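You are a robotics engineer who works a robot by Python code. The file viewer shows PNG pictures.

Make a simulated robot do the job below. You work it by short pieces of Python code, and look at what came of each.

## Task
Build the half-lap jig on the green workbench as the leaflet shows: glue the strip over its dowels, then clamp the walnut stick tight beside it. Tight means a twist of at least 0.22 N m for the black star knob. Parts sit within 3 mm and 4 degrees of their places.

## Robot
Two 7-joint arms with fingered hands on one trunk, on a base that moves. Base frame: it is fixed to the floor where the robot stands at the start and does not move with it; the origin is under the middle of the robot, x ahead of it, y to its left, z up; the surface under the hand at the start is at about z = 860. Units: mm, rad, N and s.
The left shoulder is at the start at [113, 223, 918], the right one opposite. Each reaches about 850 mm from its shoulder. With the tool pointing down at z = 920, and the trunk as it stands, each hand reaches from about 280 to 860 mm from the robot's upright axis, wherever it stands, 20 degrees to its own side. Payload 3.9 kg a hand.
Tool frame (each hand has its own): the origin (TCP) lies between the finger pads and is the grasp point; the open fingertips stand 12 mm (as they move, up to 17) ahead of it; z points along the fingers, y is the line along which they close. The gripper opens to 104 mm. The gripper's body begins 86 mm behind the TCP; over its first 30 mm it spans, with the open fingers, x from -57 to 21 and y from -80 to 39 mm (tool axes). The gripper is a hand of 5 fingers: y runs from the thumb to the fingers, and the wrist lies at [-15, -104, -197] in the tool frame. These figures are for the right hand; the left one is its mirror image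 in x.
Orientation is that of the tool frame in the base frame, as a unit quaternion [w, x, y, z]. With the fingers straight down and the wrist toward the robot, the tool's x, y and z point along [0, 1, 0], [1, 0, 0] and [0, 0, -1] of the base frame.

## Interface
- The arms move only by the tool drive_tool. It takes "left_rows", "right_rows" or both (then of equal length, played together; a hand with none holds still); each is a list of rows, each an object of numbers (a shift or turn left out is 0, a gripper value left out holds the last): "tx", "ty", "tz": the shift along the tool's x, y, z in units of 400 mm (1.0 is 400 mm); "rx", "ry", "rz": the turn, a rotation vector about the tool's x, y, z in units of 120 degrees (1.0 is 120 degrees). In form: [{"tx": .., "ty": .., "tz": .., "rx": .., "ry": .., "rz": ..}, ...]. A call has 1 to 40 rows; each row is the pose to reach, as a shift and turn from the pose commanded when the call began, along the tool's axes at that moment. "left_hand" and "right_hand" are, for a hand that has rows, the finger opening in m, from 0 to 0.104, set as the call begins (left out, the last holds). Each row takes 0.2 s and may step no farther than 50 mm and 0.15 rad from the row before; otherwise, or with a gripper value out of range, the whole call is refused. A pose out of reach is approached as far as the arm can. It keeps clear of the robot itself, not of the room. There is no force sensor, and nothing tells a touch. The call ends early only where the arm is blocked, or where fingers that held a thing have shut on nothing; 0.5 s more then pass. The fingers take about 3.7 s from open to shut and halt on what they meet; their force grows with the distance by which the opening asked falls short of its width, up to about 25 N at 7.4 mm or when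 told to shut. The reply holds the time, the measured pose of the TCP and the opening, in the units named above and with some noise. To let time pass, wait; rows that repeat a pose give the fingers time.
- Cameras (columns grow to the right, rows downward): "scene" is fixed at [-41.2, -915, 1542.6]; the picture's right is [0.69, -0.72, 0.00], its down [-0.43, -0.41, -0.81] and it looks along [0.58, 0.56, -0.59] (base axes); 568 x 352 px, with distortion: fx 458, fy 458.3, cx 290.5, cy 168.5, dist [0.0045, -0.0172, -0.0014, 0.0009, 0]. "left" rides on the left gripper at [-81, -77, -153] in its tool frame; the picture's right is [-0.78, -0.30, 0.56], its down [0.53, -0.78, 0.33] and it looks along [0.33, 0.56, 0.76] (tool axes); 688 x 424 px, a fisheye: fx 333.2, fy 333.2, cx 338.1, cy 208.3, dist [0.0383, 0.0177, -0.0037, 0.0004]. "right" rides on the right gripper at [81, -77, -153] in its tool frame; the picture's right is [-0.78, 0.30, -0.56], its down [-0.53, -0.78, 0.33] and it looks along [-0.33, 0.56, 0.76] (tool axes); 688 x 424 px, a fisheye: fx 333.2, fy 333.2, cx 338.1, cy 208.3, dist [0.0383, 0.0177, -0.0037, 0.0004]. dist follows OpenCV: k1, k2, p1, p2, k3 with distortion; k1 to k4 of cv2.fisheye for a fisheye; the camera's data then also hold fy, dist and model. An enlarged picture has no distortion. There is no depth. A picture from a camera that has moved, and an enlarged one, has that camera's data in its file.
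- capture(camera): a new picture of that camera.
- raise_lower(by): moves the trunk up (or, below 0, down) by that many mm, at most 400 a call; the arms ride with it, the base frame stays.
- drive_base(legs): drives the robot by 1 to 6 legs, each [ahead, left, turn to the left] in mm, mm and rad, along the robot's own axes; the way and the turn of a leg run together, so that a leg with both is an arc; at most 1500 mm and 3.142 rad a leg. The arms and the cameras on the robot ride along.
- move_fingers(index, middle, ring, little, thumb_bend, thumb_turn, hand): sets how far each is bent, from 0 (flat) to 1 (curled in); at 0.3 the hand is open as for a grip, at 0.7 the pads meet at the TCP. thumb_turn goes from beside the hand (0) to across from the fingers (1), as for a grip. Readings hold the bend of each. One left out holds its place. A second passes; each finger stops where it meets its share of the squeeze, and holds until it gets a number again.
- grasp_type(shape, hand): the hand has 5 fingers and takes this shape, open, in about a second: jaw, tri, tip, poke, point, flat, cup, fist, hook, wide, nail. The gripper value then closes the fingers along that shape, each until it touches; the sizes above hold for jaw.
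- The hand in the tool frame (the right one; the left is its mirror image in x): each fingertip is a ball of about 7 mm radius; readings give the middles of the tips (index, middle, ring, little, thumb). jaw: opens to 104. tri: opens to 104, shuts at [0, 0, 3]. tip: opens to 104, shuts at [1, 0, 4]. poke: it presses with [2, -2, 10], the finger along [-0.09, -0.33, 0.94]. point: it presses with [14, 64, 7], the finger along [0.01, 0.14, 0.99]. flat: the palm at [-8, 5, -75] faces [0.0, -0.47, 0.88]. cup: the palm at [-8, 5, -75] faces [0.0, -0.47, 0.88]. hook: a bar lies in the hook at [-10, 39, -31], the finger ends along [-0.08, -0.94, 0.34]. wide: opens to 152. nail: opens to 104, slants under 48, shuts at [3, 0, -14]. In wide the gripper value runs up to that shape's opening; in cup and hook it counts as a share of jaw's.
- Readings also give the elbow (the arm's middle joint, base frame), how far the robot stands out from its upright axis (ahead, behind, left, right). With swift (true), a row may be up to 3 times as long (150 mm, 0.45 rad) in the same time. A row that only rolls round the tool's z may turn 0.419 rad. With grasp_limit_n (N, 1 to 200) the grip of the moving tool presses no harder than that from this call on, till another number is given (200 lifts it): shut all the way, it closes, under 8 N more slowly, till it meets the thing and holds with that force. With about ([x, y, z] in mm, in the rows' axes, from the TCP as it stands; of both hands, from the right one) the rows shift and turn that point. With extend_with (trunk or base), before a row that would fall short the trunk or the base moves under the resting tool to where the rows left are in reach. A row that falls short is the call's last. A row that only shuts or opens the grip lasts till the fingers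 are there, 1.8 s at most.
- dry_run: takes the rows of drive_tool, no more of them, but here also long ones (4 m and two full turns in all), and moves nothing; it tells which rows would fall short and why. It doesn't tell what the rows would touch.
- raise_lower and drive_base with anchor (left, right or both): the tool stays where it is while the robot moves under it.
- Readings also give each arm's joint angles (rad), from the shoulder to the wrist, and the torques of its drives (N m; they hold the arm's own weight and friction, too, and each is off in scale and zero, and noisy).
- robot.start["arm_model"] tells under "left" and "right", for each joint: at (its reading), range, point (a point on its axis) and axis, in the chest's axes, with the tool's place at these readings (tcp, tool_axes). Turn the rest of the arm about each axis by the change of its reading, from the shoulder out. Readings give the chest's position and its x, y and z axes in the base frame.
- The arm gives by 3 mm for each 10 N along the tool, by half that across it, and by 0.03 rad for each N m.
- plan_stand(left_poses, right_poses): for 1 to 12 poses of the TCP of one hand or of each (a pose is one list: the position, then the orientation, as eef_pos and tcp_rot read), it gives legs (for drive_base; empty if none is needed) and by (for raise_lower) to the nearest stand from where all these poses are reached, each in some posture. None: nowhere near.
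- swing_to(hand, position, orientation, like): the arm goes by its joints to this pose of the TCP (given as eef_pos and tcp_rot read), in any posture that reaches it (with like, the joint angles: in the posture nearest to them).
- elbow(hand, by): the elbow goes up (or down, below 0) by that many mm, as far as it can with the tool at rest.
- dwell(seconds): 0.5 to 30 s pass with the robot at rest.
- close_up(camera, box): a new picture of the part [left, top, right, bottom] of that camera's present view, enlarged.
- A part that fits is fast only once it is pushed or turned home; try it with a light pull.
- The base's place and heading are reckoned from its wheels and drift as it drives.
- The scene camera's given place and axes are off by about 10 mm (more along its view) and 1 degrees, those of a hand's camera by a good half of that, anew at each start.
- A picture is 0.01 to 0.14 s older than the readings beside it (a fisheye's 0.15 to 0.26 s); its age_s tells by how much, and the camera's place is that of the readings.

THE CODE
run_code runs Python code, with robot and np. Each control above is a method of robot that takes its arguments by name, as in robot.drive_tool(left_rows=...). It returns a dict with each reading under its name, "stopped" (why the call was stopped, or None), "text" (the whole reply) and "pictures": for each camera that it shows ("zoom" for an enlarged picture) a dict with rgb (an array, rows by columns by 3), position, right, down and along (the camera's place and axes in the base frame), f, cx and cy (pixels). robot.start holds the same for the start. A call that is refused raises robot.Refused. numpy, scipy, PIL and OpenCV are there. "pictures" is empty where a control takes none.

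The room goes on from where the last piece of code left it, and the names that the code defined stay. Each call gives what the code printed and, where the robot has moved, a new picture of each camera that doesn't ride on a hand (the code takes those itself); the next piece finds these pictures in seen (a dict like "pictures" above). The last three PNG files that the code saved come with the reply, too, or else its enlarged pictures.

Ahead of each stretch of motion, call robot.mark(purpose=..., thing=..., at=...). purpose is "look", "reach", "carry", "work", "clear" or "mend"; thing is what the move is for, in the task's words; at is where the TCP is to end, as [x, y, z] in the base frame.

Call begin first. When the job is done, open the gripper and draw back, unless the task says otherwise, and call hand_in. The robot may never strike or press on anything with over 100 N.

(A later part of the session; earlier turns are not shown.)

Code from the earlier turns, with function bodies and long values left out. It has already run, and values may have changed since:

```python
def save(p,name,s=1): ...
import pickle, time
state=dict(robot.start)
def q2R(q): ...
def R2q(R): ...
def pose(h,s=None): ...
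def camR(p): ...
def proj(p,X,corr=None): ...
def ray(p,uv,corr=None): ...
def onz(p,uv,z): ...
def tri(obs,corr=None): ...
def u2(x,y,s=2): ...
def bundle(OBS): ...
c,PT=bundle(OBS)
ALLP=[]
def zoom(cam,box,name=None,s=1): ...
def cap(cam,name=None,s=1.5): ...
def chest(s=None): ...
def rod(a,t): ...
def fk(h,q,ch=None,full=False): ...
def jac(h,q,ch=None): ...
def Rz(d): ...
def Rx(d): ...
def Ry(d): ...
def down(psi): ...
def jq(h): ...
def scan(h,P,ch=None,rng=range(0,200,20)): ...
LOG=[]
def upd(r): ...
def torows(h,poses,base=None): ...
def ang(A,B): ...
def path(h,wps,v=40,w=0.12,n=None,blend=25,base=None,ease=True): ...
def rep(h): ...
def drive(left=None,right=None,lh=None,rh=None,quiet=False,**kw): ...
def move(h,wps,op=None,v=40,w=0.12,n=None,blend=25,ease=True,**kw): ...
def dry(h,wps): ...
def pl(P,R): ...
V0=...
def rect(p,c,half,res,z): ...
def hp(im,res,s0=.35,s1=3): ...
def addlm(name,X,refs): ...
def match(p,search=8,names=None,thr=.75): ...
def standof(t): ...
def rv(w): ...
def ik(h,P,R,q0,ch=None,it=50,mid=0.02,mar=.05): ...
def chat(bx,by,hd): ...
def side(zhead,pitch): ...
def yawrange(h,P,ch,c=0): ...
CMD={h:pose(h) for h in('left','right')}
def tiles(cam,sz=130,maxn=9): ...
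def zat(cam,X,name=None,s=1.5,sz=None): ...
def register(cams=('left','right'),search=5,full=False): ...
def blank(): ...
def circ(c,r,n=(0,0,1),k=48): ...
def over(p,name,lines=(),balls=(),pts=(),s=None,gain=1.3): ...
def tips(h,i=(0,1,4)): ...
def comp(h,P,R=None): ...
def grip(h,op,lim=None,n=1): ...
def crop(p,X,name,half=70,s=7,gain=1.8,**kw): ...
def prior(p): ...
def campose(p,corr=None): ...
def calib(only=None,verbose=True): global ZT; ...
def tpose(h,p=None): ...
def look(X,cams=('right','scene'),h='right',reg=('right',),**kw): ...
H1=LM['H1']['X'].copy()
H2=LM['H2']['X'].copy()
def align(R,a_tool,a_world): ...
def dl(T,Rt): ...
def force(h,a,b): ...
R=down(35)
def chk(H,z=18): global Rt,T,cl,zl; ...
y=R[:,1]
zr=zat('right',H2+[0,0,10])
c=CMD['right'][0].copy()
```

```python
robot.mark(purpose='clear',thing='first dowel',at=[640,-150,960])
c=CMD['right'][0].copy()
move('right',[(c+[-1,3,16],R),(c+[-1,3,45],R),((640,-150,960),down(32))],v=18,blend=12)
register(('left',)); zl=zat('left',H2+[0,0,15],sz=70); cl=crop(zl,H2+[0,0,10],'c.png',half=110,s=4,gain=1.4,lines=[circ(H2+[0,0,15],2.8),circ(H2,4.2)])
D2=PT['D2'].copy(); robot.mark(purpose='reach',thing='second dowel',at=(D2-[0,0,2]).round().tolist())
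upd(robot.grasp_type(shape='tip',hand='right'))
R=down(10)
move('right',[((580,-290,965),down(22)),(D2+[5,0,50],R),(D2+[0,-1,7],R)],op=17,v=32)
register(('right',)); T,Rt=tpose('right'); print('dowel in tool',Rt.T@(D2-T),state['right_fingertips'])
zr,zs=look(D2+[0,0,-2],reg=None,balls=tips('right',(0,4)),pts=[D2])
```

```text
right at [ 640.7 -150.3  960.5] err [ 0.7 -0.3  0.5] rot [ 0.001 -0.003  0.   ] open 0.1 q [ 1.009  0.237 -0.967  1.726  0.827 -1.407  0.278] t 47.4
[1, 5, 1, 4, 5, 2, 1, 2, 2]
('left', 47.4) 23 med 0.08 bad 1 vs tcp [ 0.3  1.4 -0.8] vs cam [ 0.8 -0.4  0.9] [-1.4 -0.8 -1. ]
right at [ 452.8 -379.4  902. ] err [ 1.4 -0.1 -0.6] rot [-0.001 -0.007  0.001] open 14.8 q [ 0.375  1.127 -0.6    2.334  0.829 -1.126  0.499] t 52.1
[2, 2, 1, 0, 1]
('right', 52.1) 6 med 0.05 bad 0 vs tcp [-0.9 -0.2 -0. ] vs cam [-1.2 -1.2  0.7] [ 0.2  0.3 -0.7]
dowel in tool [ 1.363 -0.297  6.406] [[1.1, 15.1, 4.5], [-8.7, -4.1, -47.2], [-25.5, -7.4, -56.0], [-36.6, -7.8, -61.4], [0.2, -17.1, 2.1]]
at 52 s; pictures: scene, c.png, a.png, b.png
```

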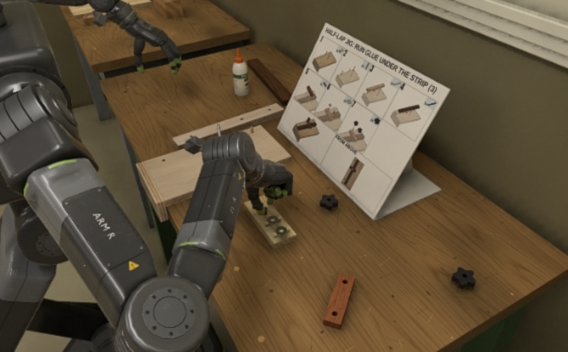

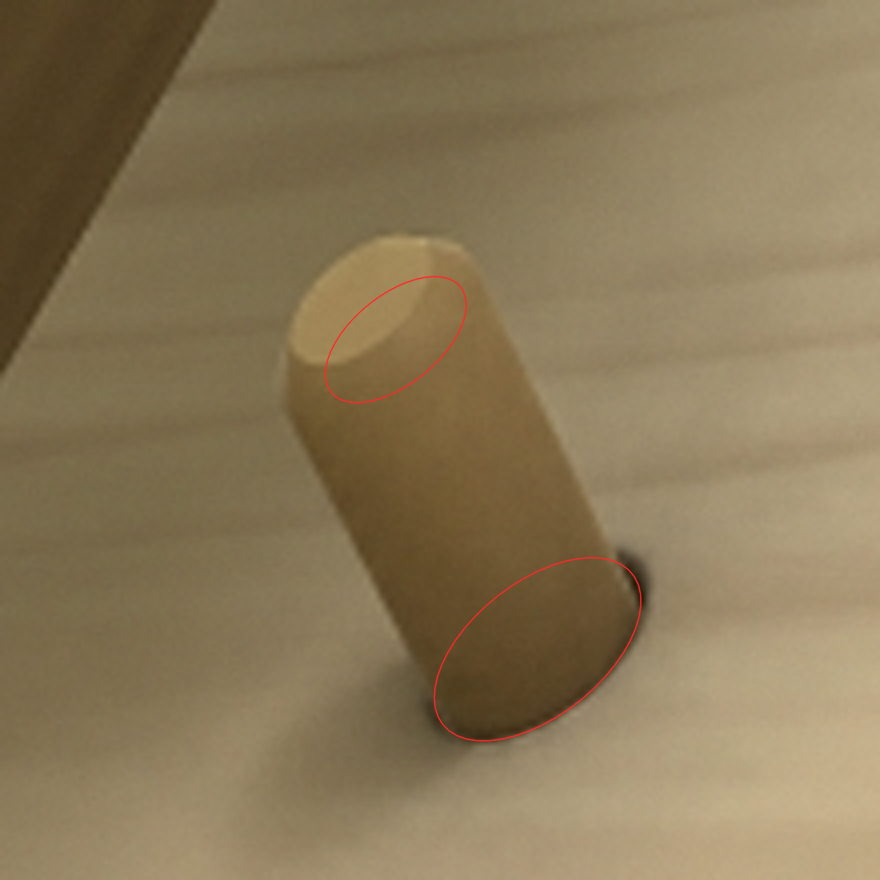

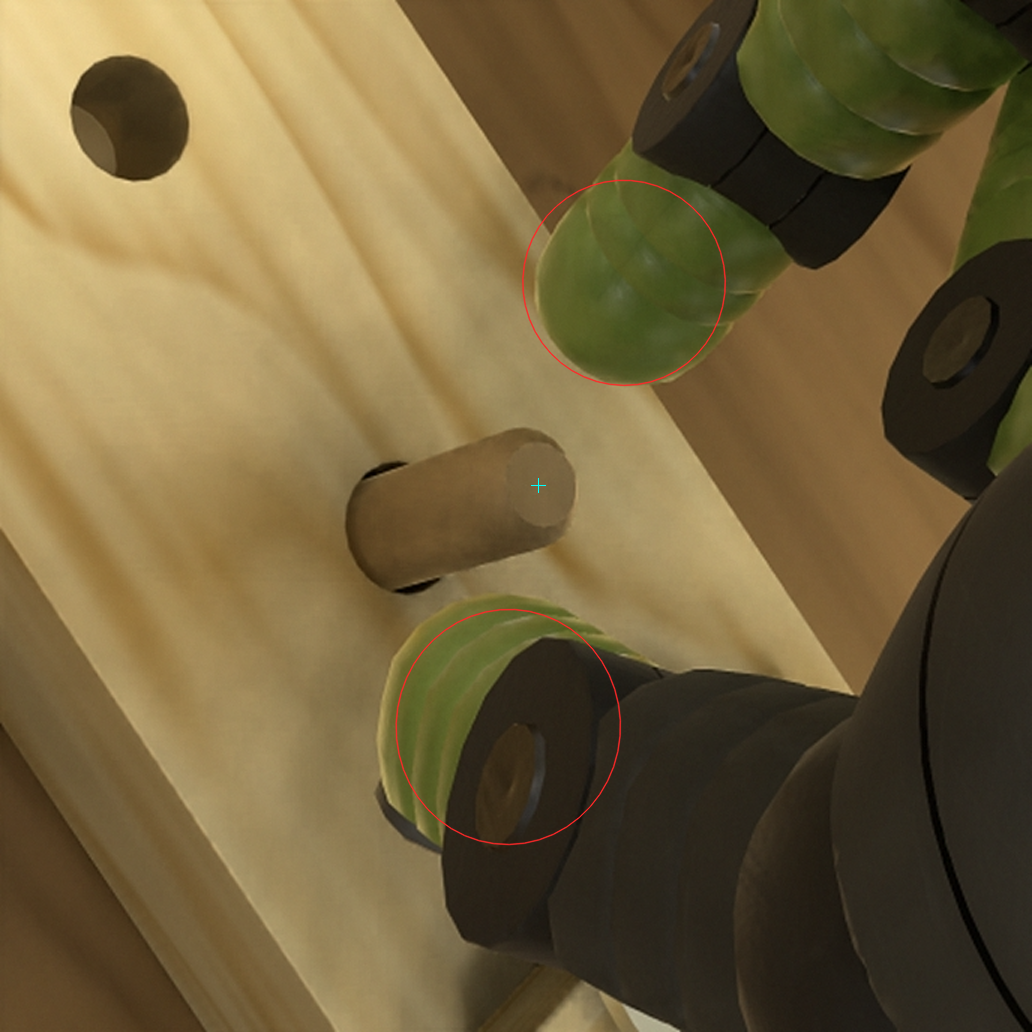

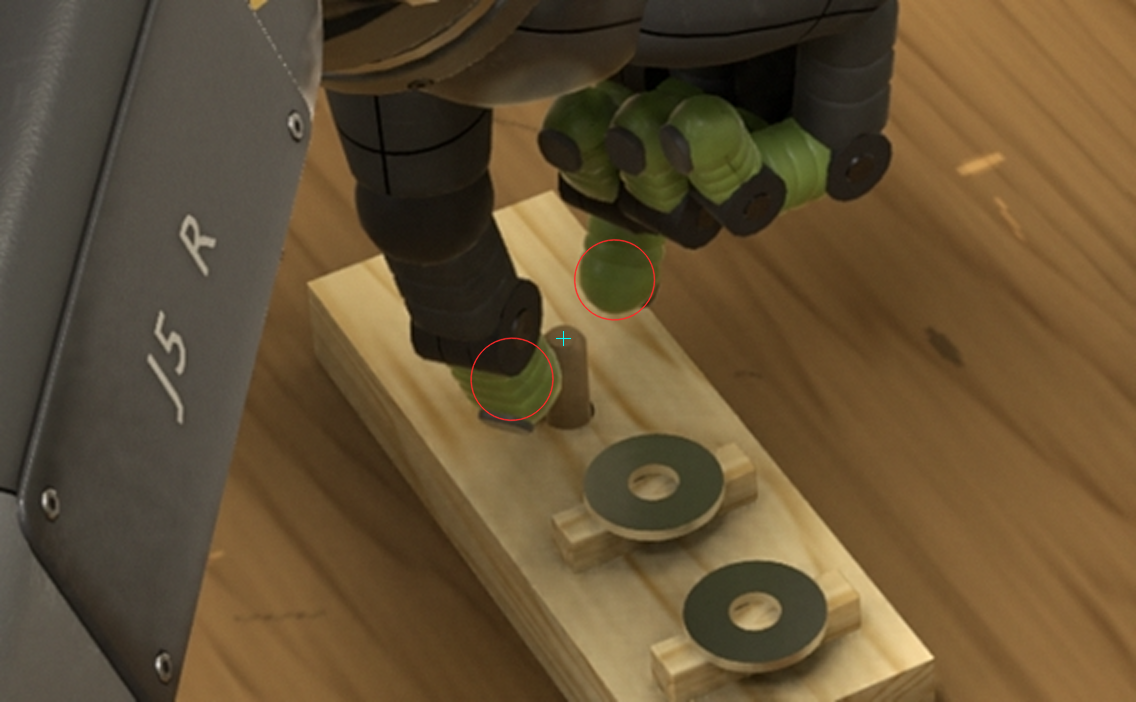

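```python
move('right',[(CMD['right'][0]+R@[.6,-.5,9.3],R)],n=2)
grip('right',0,7)
robot.mark(purpose='carry',thing='second dowel',at=(H1+[0,0,20]).round().tolist())
move('right',[(CMD['right'][0]+[0,0,40],R)],v=9)
zr,zs=look(tpose('right')[0]+[0,0,-14],lines=[])
T,Rt=tpose('right')
cr=crop(zr,T+[0,0,-10],'a.png',half=130,s=4,gain=1.5,lines=dl(T,Rt));cs=crop(zs,T+[0,0,-10],'b.png',half=60,s=8,lines=dl(T,Rt))
crop(V0[3],H1,'c.png',half=30,s=14,gain=2.5,lines=[circ(H1+[0,0,-13],4.2)]);
```

```text
right at [ 451.2 -379.5  893.9] err [ 0.4 -0.7  0.6] rot [ 0.001 -0.006  0.002] open 14.8 q [ 0.368  1.136 -0.632  2.327  0.803 -1.096  0.511] t 52.9
right at [ 451.4 -379.7  893.7] err [ 0.6 -0.9  0.4] rot [ 0.001 -0.006  0.002] open 1.8 q [ 0.368  1.136 -0.632  2.327  0.803 -1.094  0.511] t 54.2
[[0.5, 10.0, 5.4], [-8.9, -2.9, -52.1], [-25.2, -6.9, -60.1], [-36.3, -7.4, -66.0], [-0.4, -9.4, 3.1]]
right at [ 452.6 -379.2  933.2] err [ 1.8 -0.4 -0.1] rot [ 0.006 -0.002 -0.   ] open 2.2 q [ 0.463  1.155 -0.586  2.368  0.925 -1.189  0.517] t 55.9
[3, 2, 0, 2, 0]
('right', 55.9) 7 med 0.06 bad 1 vs tcp [-0.9  0.1 -0.7] vs cam [-1.3  0.1  0.4] [0.6 0.5 0.9]
at 56 s; pictures: scene, a.png, b.png, c.png
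```

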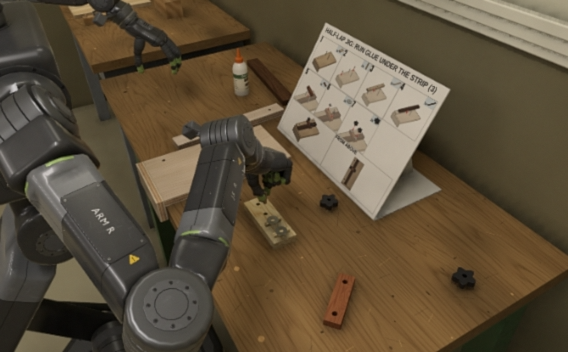

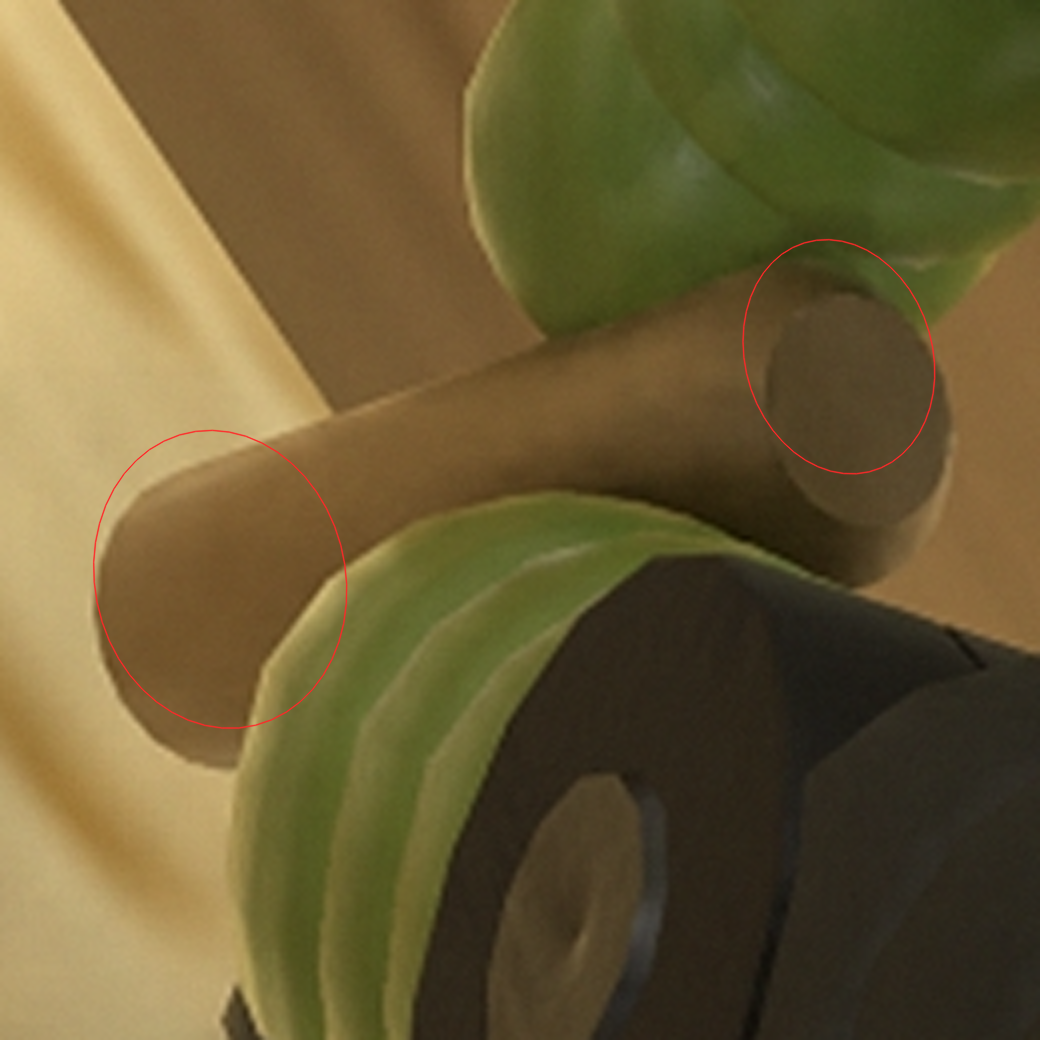

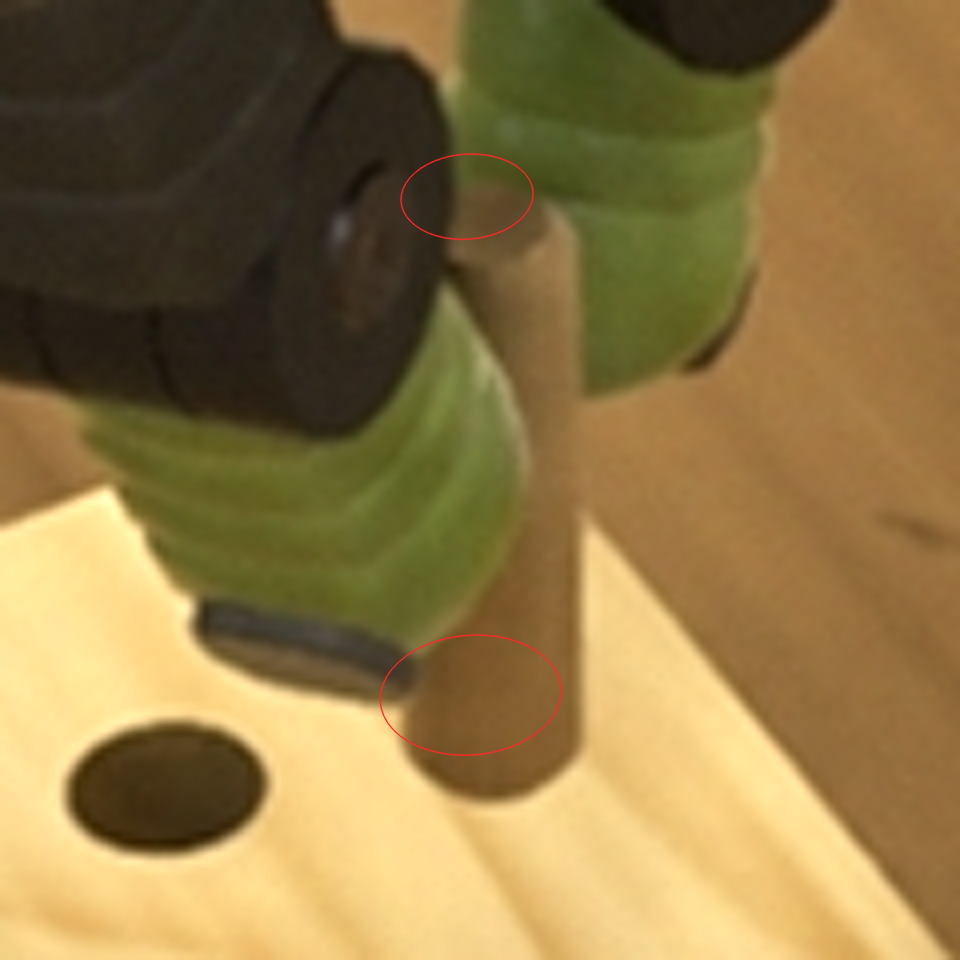

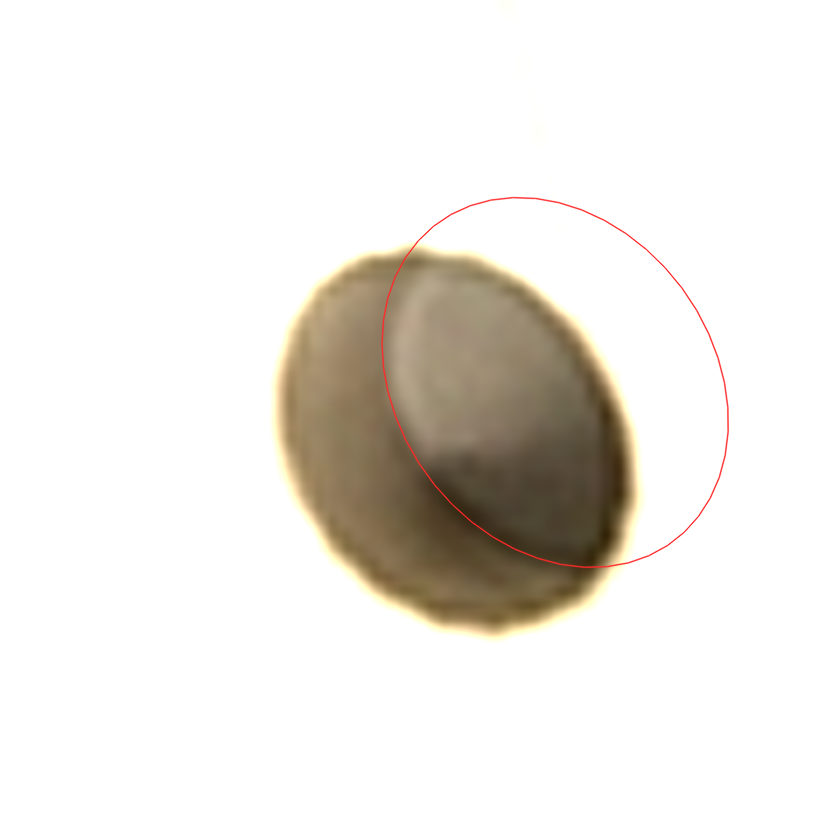

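```python
top,e1=tri([(cr,u2(857,410,4)),(cs,u2(482,222,8))]); bot,e2=tri([(cr,u2(224,620,4)),(cs,u2(493,738,8))])
dt=Rt.T@(top-T); db=Rt.T@(bot-T); print(e1,e2,dt,db)
ax=(db-dt)/np.linalg.norm(db-dt); tipT=dt+30*ax
def sim(h,pa,every=3,mid=0.005):
    q=jq(h)
    for i,(P,R) in enumerate(pa):
        q,e=ik(h,P,R,q,None,25,mid=mid,mar=.02)
        if i%every==0 or i==len(pa)-1: print(i,P.round(),q.round(2),round(e,1),'elbow',fk(h,q,None,True)[2][3].round(),'wrist',fk(h,q,None,True)[2][5].round())
R2=align(down(70),ax,[0,0,-1]); P2=H1+[0,0,5]-R2@tipT-[.8,.5,0]
pa=path('right',[((445,-300,950),align(down(25),ax,[0,0,-1])),(P2+[3,-20,35],R2),(P2,R2)],v=35)+[(P2,R2)]; dry('right',pa); sim('right',pa+[(P2-[0,0,20],R2)])
```

```text
[0.06, 0.06] [0.0, 0.0] [-0.264  0.603 -4.333] [ 0.199 -0.436 24.277]
every row is in reach
right fingertips at the last pose, as now bent (base frame): [[424.0, -47.0, 905.0], [428.0, -64.0, 962.0], [442.0, -72.0, 970.0], [452.0, -77.0, 976.0], [419.0, -65.0, 905.0]]
0 [ 450. -372.  935.] [ 0.47  1.14 -0.6   2.38  0.92 -1.19  0.51] 0.0 elbow [ 106. -579. 1078.] wrist [ 350. -407. 1132.]
3 [ 444. -290.  949.] [ 0.6   0.97 -0.72  2.46  0.93 -1.3   0.4 ] 0.0 elbow [ 155. -562. 1046.] wrist [ 350. -351. 1143.]
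6 [ 435. -191.  947.] [ 0.73  0.7  -0.92  2.45  0.94 -1.38  0.27] 0.0 elbow [ 231. -519. 1012.] wrist [ 368. -281. 1140.]
9 [427. -93. 943.] [ 0.84  0.41 -1.11  2.32  0.99 -1.39  0.12] 0.0 elbow [ 306. -457. 1000.] wrist [ 393. -200. 1136.]
12 [422. -56. 908.] [ 0.81  0.34 -1.24  2.24  0.89 -1.33  0.09] 0.0 elbow [ 312. -432.  985.] wrist [ 395. -165. 1102.]
14 [422. -56. 888.] [ 0.78  0.36 -1.27  2.22  0.86 -1.28  0.07] 0.0 elbow [ 303. -435.  980.] wrist [ 395. -165. 1082.]
at 56 s; pictures: scene
```

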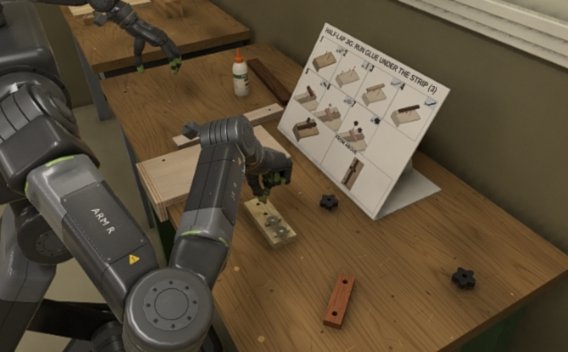

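```python
R2=align(down(46),ax,[0,0,-1]); P2=H1+[0,0,5]-R2@tipT-[.8,.5,0]
pa=path('right',[((450,-300,945),align(down(20),ax,[0,0,-1])),(P2+[3,-20,30],R2),(P2,R2)],v=35)+[(P2,R2)]; r=dry('right',pa); sim('right',pa+[(P2-[0,0,20],R2)],every=20)
if 'every row' in r['text']:
    drive(right=pa); print(state['right_elbow'])
    register(); T,Rt=tpose('right'); print(T-CMD['right'][0],'tip',T+Rt@tipT-H1)
    zr=zat('right',H1+[0,0,10]); zl=zat('left',H1+[0,0,10],sz=70)
    L=dl(T,Rt)+[circ(H1,4.2)]
    crop(zr,H1+[0,0,14],'a.png',half=150,s=3,lines=L);crop(zl,H1+[0,0,10],'b.png',half=150,s=3,gain=1.4,lines=L)
```

```text
every row is in reach
right fingertips at the last pose, as now bent (base frame): [[428.0, -49.0, 905.0], [424.0, -65.0, 962.0], [434.0, -79.0, 970.0], [441.0, -87.0, 976.0], [415.0, -63.0, 905.0]]
0 [ 451. -373.  934.] [ 0.47  1.14 -0.6   2.38  0.92 -1.2   0.52] 0.0 elbow [ 106. -578. 1078.] wrist [ 350. -407. 1131.]
14 [422. -56. 888.] [ 0.38  0.18 -1.06  2.31  0.36 -1.61  0.2 ] 0.0 elbow [ 228. -353.  901.] wrist [ 353. -144. 1082.]
right at [423. -54. 906.] err [ 1.1  2.  -2.3] rot [-0.001  0.003  0.003] open 2.2 q [ 0.675  0.255 -1.243  2.334  0.49  -1.552  0.483] t 59.1
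[295.2, -400.3, 949.2]
[2, 5, 1, 4, 5, 2, 1, 3, 2, 22, 14, 5, 6, 1]
('left', 59.1) 25 med 0.10 bad 1 vs tcp [0.3 0.8 0.6] vs cam [-0.5  0.4  0.2] [-1.4 -0.7 -1. ]
('right', 59.1) 48 med 0.06 bad 0 vs tcp [-0.2  0.9  0.6] vs cam [-0.6 -0.  -1.2] [-1.   0.9 -0.6]
[ 0.852  2.92  -1.709] tip [-0.062  2.384  3.289]
at 59 s; pictures: scene, a.png, b.png
```

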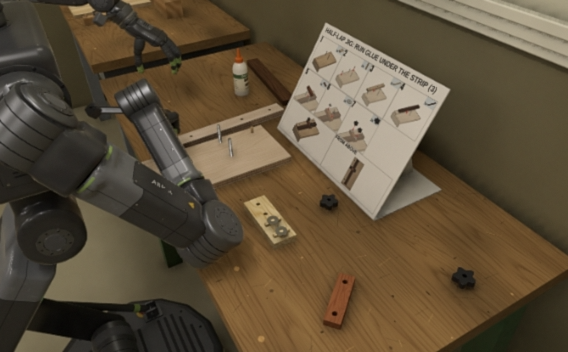

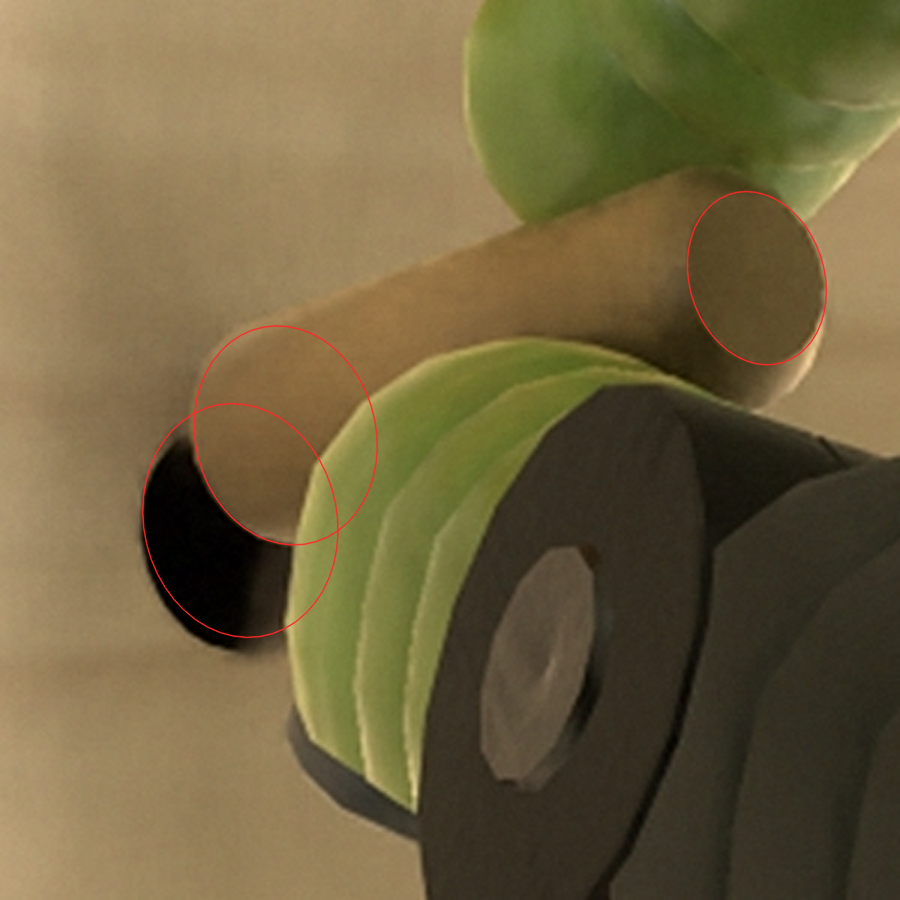

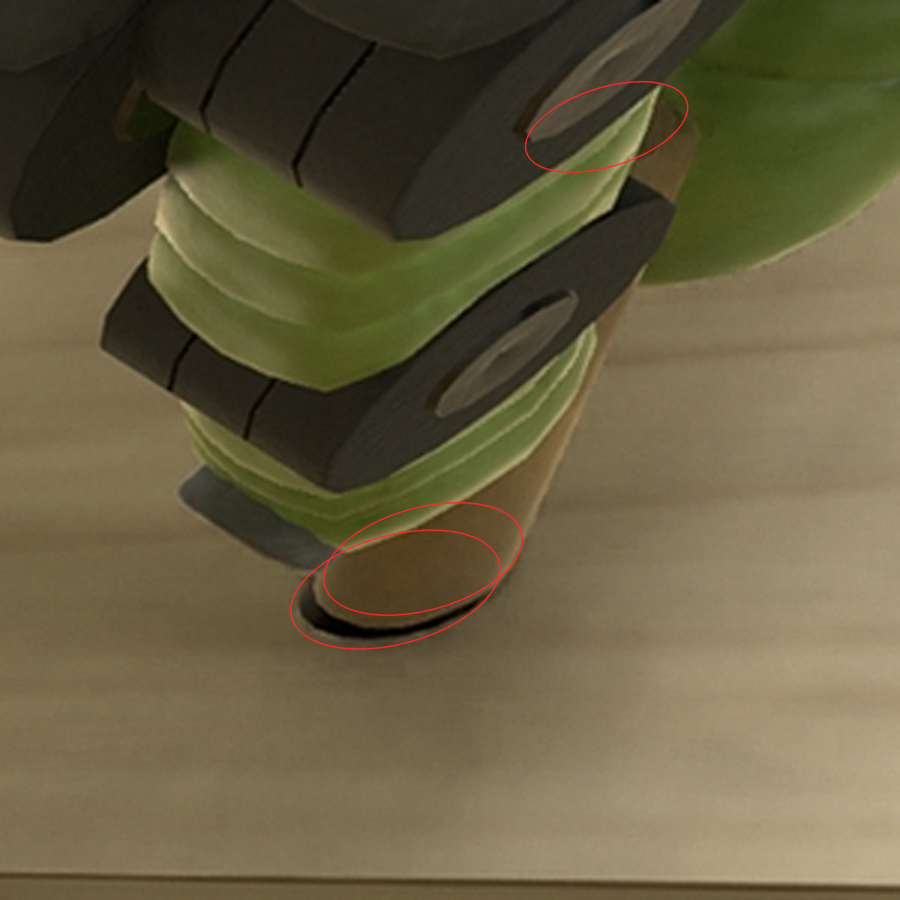

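```python
H1c=H1+[-.25,-.4,0]
def tipgo(H,dz,gain=.8):
    global T,Rt
    d=H+[0,0,dz]-(T+Rt@tipT); d[:2]*=gain
    drive(right=[(CMD['right'][0]+d,CMD['right'][1])]*2); register(('right',)); T,Rt=tpose('right'); print('tip',T+Rt@tipT-H)
tipgo(H1c,1.2)
zr=zat('right',H1+[0,0,10]);crop(zr,H1+[0,0,14],'a.png',half=150,s=3,lines=dl(T,Rt)+[circ(H1c,4.2)]);
```

```text
right at [422.3 -55.  904.7] err [ 0.5  3.3 -1.5] rot [-0.001  0.003  0.003] open 2.2 q [ 0.672  0.262 -1.243  2.335  0.49  -1.545  0.482] t 59.5
[22, 13, 5, 6, 1]
('right', 59.5) 47 med 0.07 bad 0 vs tcp [0.9 1.1 1.4] vs cam [-0.7  0.1  1.3] [-1.1  1.1 -1.3]
tip [0.64  2.007 2.747]
at 60 s; pictures: scene, a.png
```

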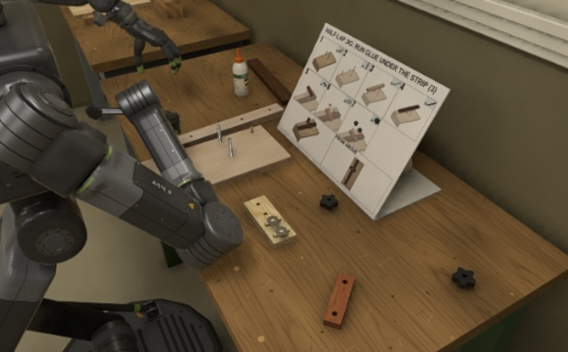

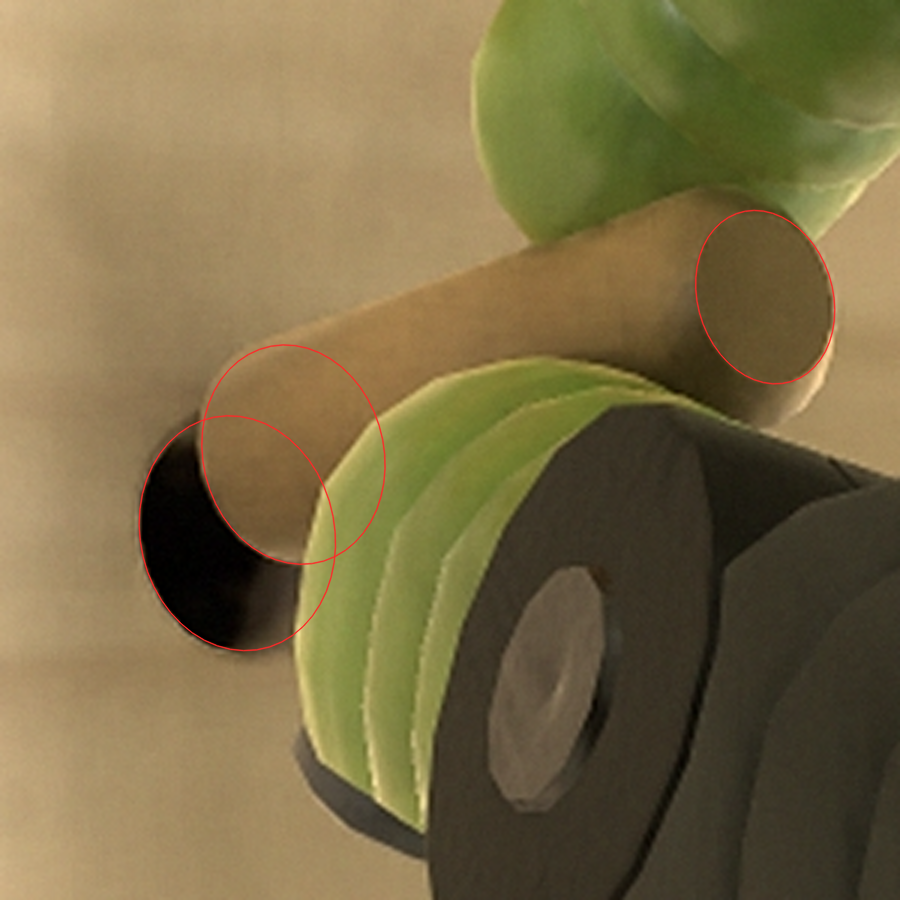

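```python
def bump(): state['time_s']=round(state['time_s']+0.001,3)
time.sleep(1); bump(); register(('right',)); T,Rt=tpose('right'); print('tip',T+Rt@tipT-H1c, ALLP[-1]['position'],ALLP[-1]['age_s'],zr['position'],zr['age_s'])
zr=zat('right',H1+[0,0,10]);crop(zr,H1+[0,0,14],'a.png',half=150,s=3,lines=dl(T,Rt)+[circ(H1c,4.2)]);
```

```text
[23, 12, 5, 6, 1]
('right', 59.501) 47 med 0.06 bad 0 vs tcp [0.9 1.1 1.4] vs cam [-0.7  0.1  1.3] [-1.1  1.2 -1.3]
tip [0.611 1.991 2.777] [ 306.9  -55.6 1053.8] 0.189 [ 306.9  -55.6 1053.8] 0.189
at 60 s; pictures: a.png
```

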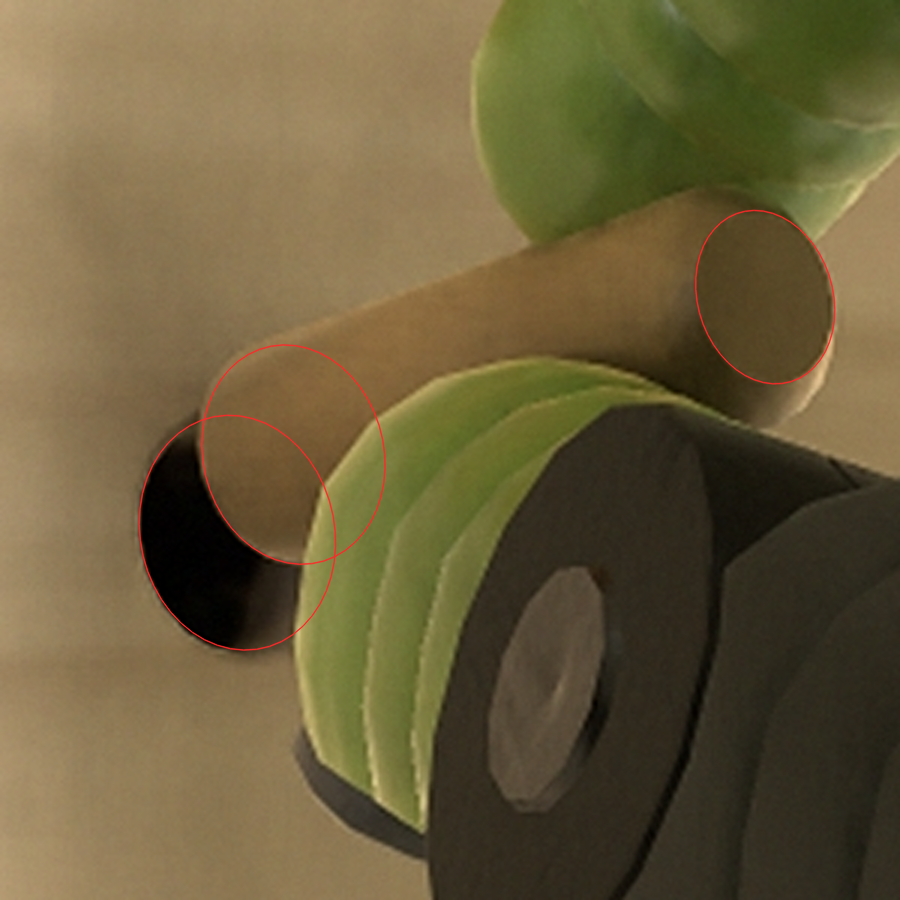

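```python
upd(robot.dwell(seconds=0.8)); rep('right'); register(('right',)); T,Rt=tpose('right'); print('tip',T+Rt@tipT-H1c,T-CMD['right'][0]); blank()
```

```text
right at [422.2 -54.9 904.7] err [ 0.4  3.4 -1.5] rot [-0.001  0.003  0.003] open 2.2 q [ 0.672  0.262 -1.243  2.335  0.489 -1.545  0.482] t 60.3
[22, 13, 5, 6, 0]
('right', 60.3) 46 med 0.06 bad 0 vs tcp [ 0.3 -0.1  0.3] vs cam [-1.4 -1.   0.2] [-0.6  1.3 -1.2]
tip [-0.089  0.958  1.689] [ 0.711  3.307 -1.22 ]
at 60 s; pictures: scene, a.png
```

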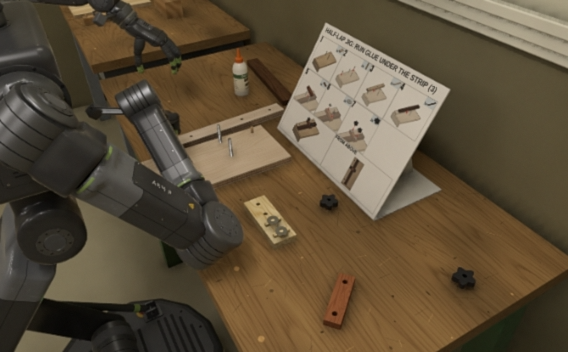

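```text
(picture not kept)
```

```python
robot.mark(purpose='work',thing='second dowel',at=(H1+[0,0,14]).round().tolist())
ref=LOG[-1]; c=CMD['right'][0]+[.1,-1.0,0]
drive(right=[(c+[0,0,-z],R2) for z in(0.3,1.5,3,4.5,5.5)],quiet=True)
drive(right=[(c+[0,0,-z],R2) for z in(6,7.5,9,10.5,12,12)],rh=0,grasp_limit_n=22)
def dchk(H):
    global T,Rt,cr,cl
    register(); T,Rt=tpose('right'); print('defl',T-CMD['right'][0],'tip',T+Rt@tipT-H,state['right_fingertips'],force('right',ref,LOG[-1]),state['right_elbow'])
    zr=zat('right',H+[0,0,10]); zl=zat('left',H+[0,0,10],sz=70)
    L=dl(T,Rt)[:1]+[circ(H,4.2)]
    cr=crop(zr,H+[0,0,13],'a.png',half=150,s=3,lines=L);cl=crop(zl,H+[0,0,13],'b.png',half=150,s=3,gain=1.4,lines=L)
dchk(H1c)
```

```text
right at [422.7 -58.1 896.5] err [0.8 1.2 2.3] rot [ 0.002 -0.     0.001] open 1.9 q [ 0.656  0.286 -1.25   2.33   0.476 -1.511  0.469] t 63.2
[1, 3, 1, 2, 4, 2, 3, 1, 1, 21, 6, 4, 0]
('left', 63.2) 18 med 0.10 bad 0 vs tcp [ 0.6  0.2 -1.6] vs cam [-0.5  0.4  0.5] [-1.2  0.2 -0.6]
('right', 63.2) 31 med 0.07 bad 0 vs tcp [-0.4  0.6  1.7] vs cam [ 0.1 -1.1  0.2] [-0.9  1.1 -0.1]
defl [0.461 1.779 3.924] tip [-0.156 -1.494 -5.165] [[0.2, 8.0, 3.4], [-7.7, -1.5, -58.6], [-24.9, -3.2, -65.9], [-36.6, -4.6, -70.1], [0.5, -7.8, 3.3]] (array([-1. , -3. , -7.2]), array([-1.82,  2.96, -1.61, -2.02,  0.13, -1.23, -0.13])) [286.2, -410.1, 946.2]
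at 63 s; pictures: scene, a.png, b.png
```

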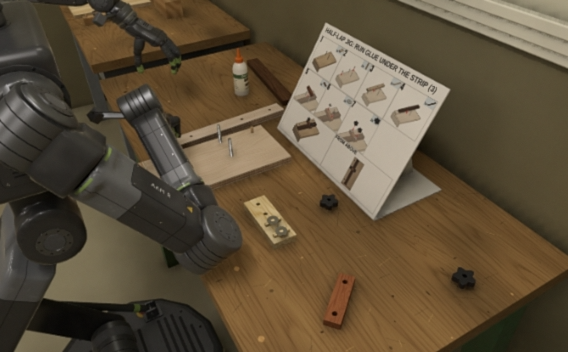

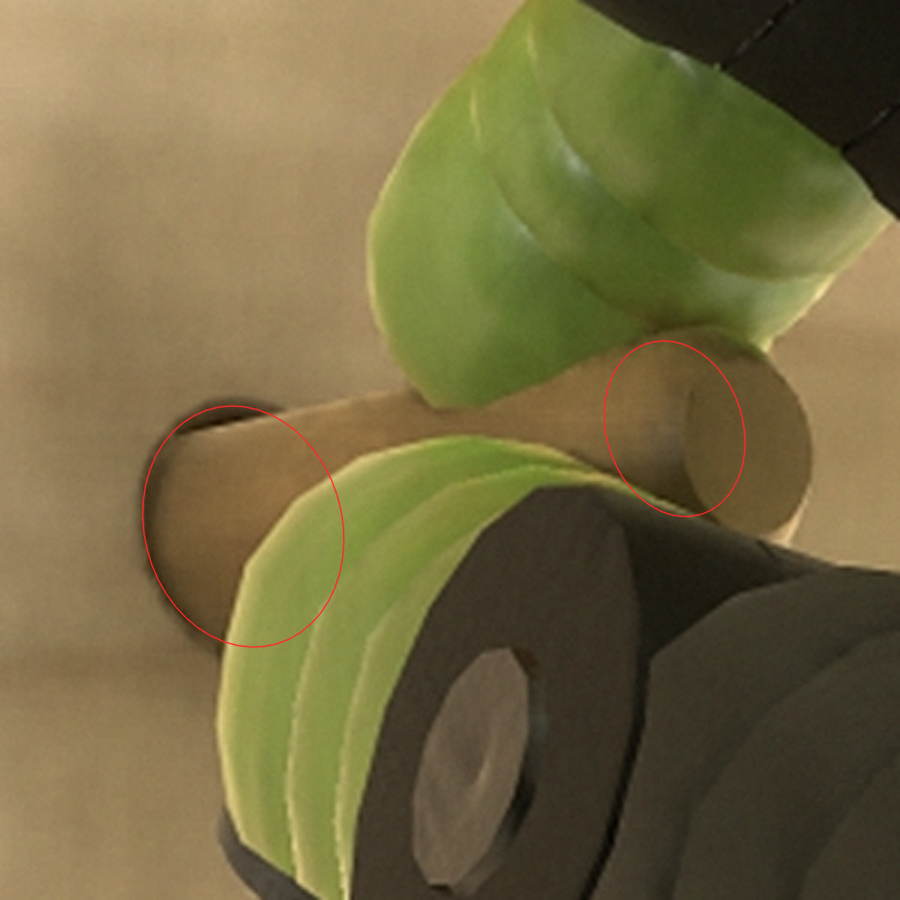

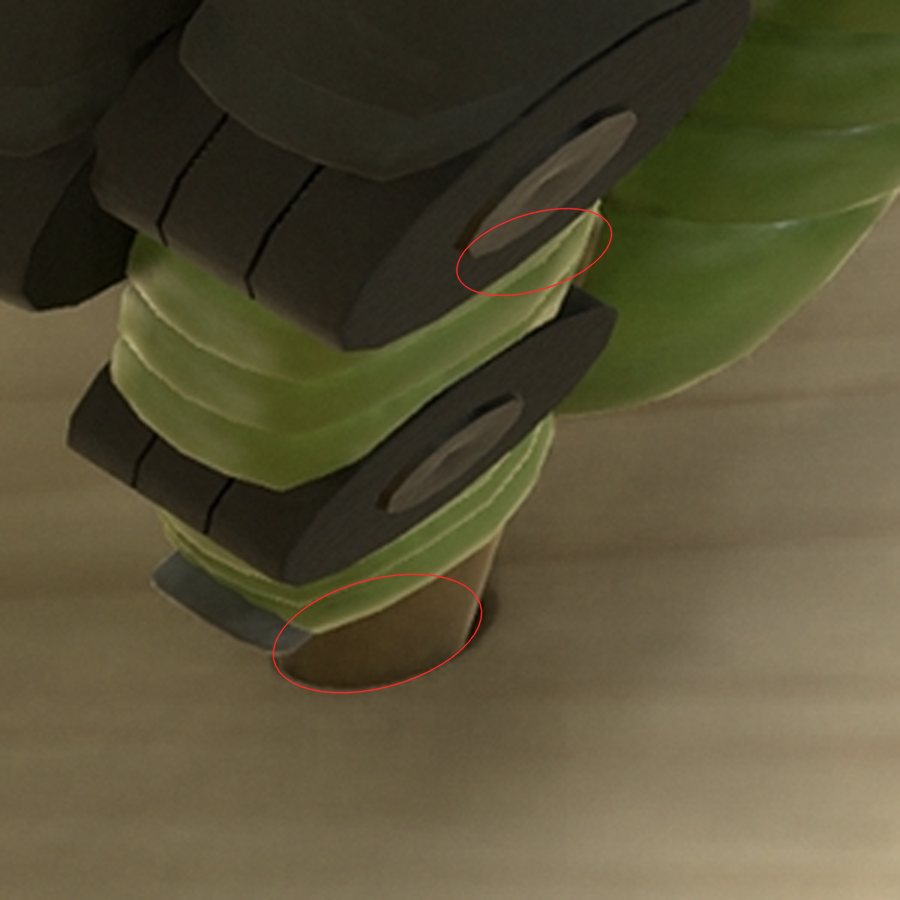

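```python
c=CMD['right'][0].copy()
drive(right=[(c+d,R2) for d in([-.2,1,-.5],[-.3,1.6,-2],[-.3,1.6,-4],[-.3,1.5,-6],[-.3,1.4,-8],[-.3,1.4,-8])])
dchk(H1c)
```

```text
right at [421.2 -57.6 888.6] err [-0.4  0.3  2.4] rot [0.001 0.    0.001] open 1.0 q [ 0.642  0.29  -1.265  2.316  0.454 -1.491  0.464] t 64.5
[2, 5, 1, 4, 5, 2, 1, 3, 1, 18, 6, 3, 0, 14]
('left', 64.5) 24 med 0.09 bad 0 vs tcp [ 0.7  0.4 -1.7] vs cam [-0.4  0.6  0.2] [-1.8  0.6 -1. ]
('right', 64.5) 41 med 0.06 bad 0 vs tcp [0.7 1.6 0.1] vs cam [ 0.  -1.6  0.7] [-1.7  3.6  0.1]
defl [0.301 1.914 2.501] tip [ -0.685  -0.028 -14.59 ] [[1.9, 3.4, 1.3], [-7.7, -1.5, -58.6], [-24.9, -3.2, -65.9], [-36.6, -4.6, -70.1], [-3.7, -2.7, 0.6]] (array([-1.7,  0.1, -5. ]), array([-1.79,  1.12, -1.65, -0.97,  0.28, -0.52, -0.06])) [280.5, -408.8, 944.4]
at 65 s; pictures: scene, a.png, b.png
```

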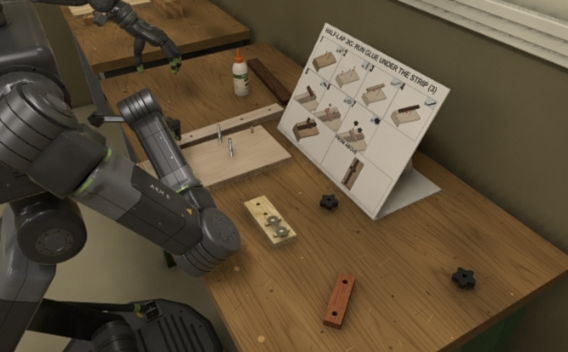

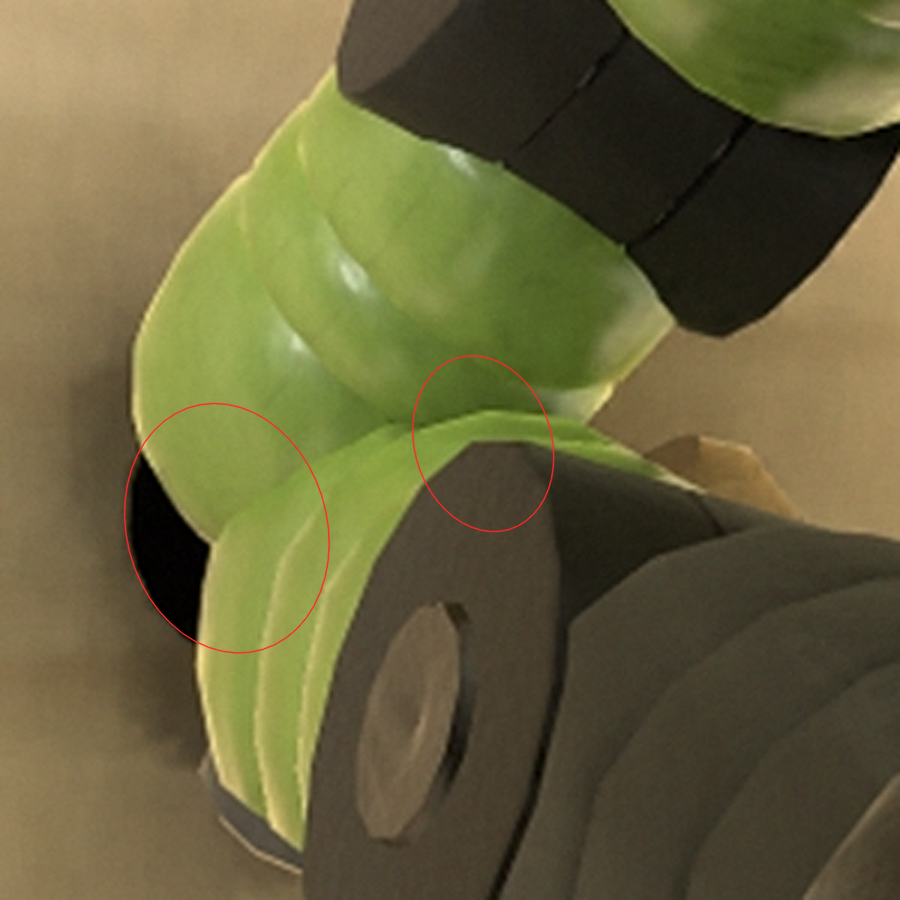

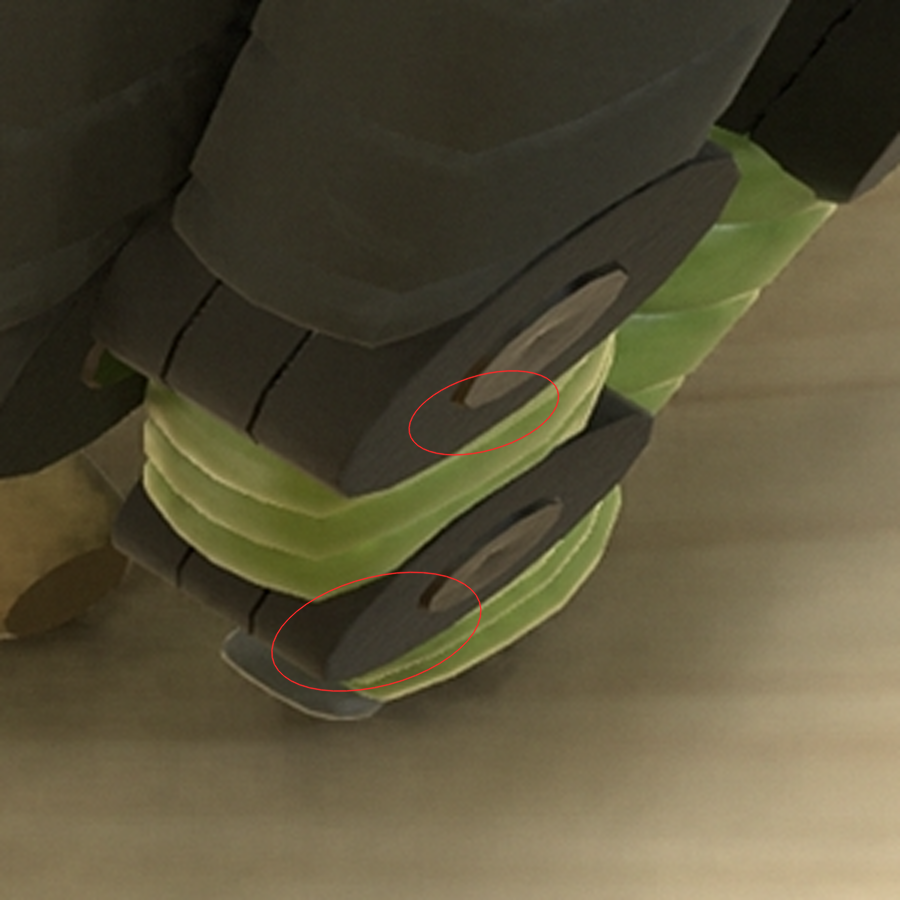

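```python
time.sleep(2); bump()
cap('right','a.png'); zl=zoom('left',[480,0,688,90],'b.png',1.5); zs=zoom('scene',[130,110,300,215],'c.png',2)
```

```text
at 65 s; pictures: a.png, b.png, c.png
```

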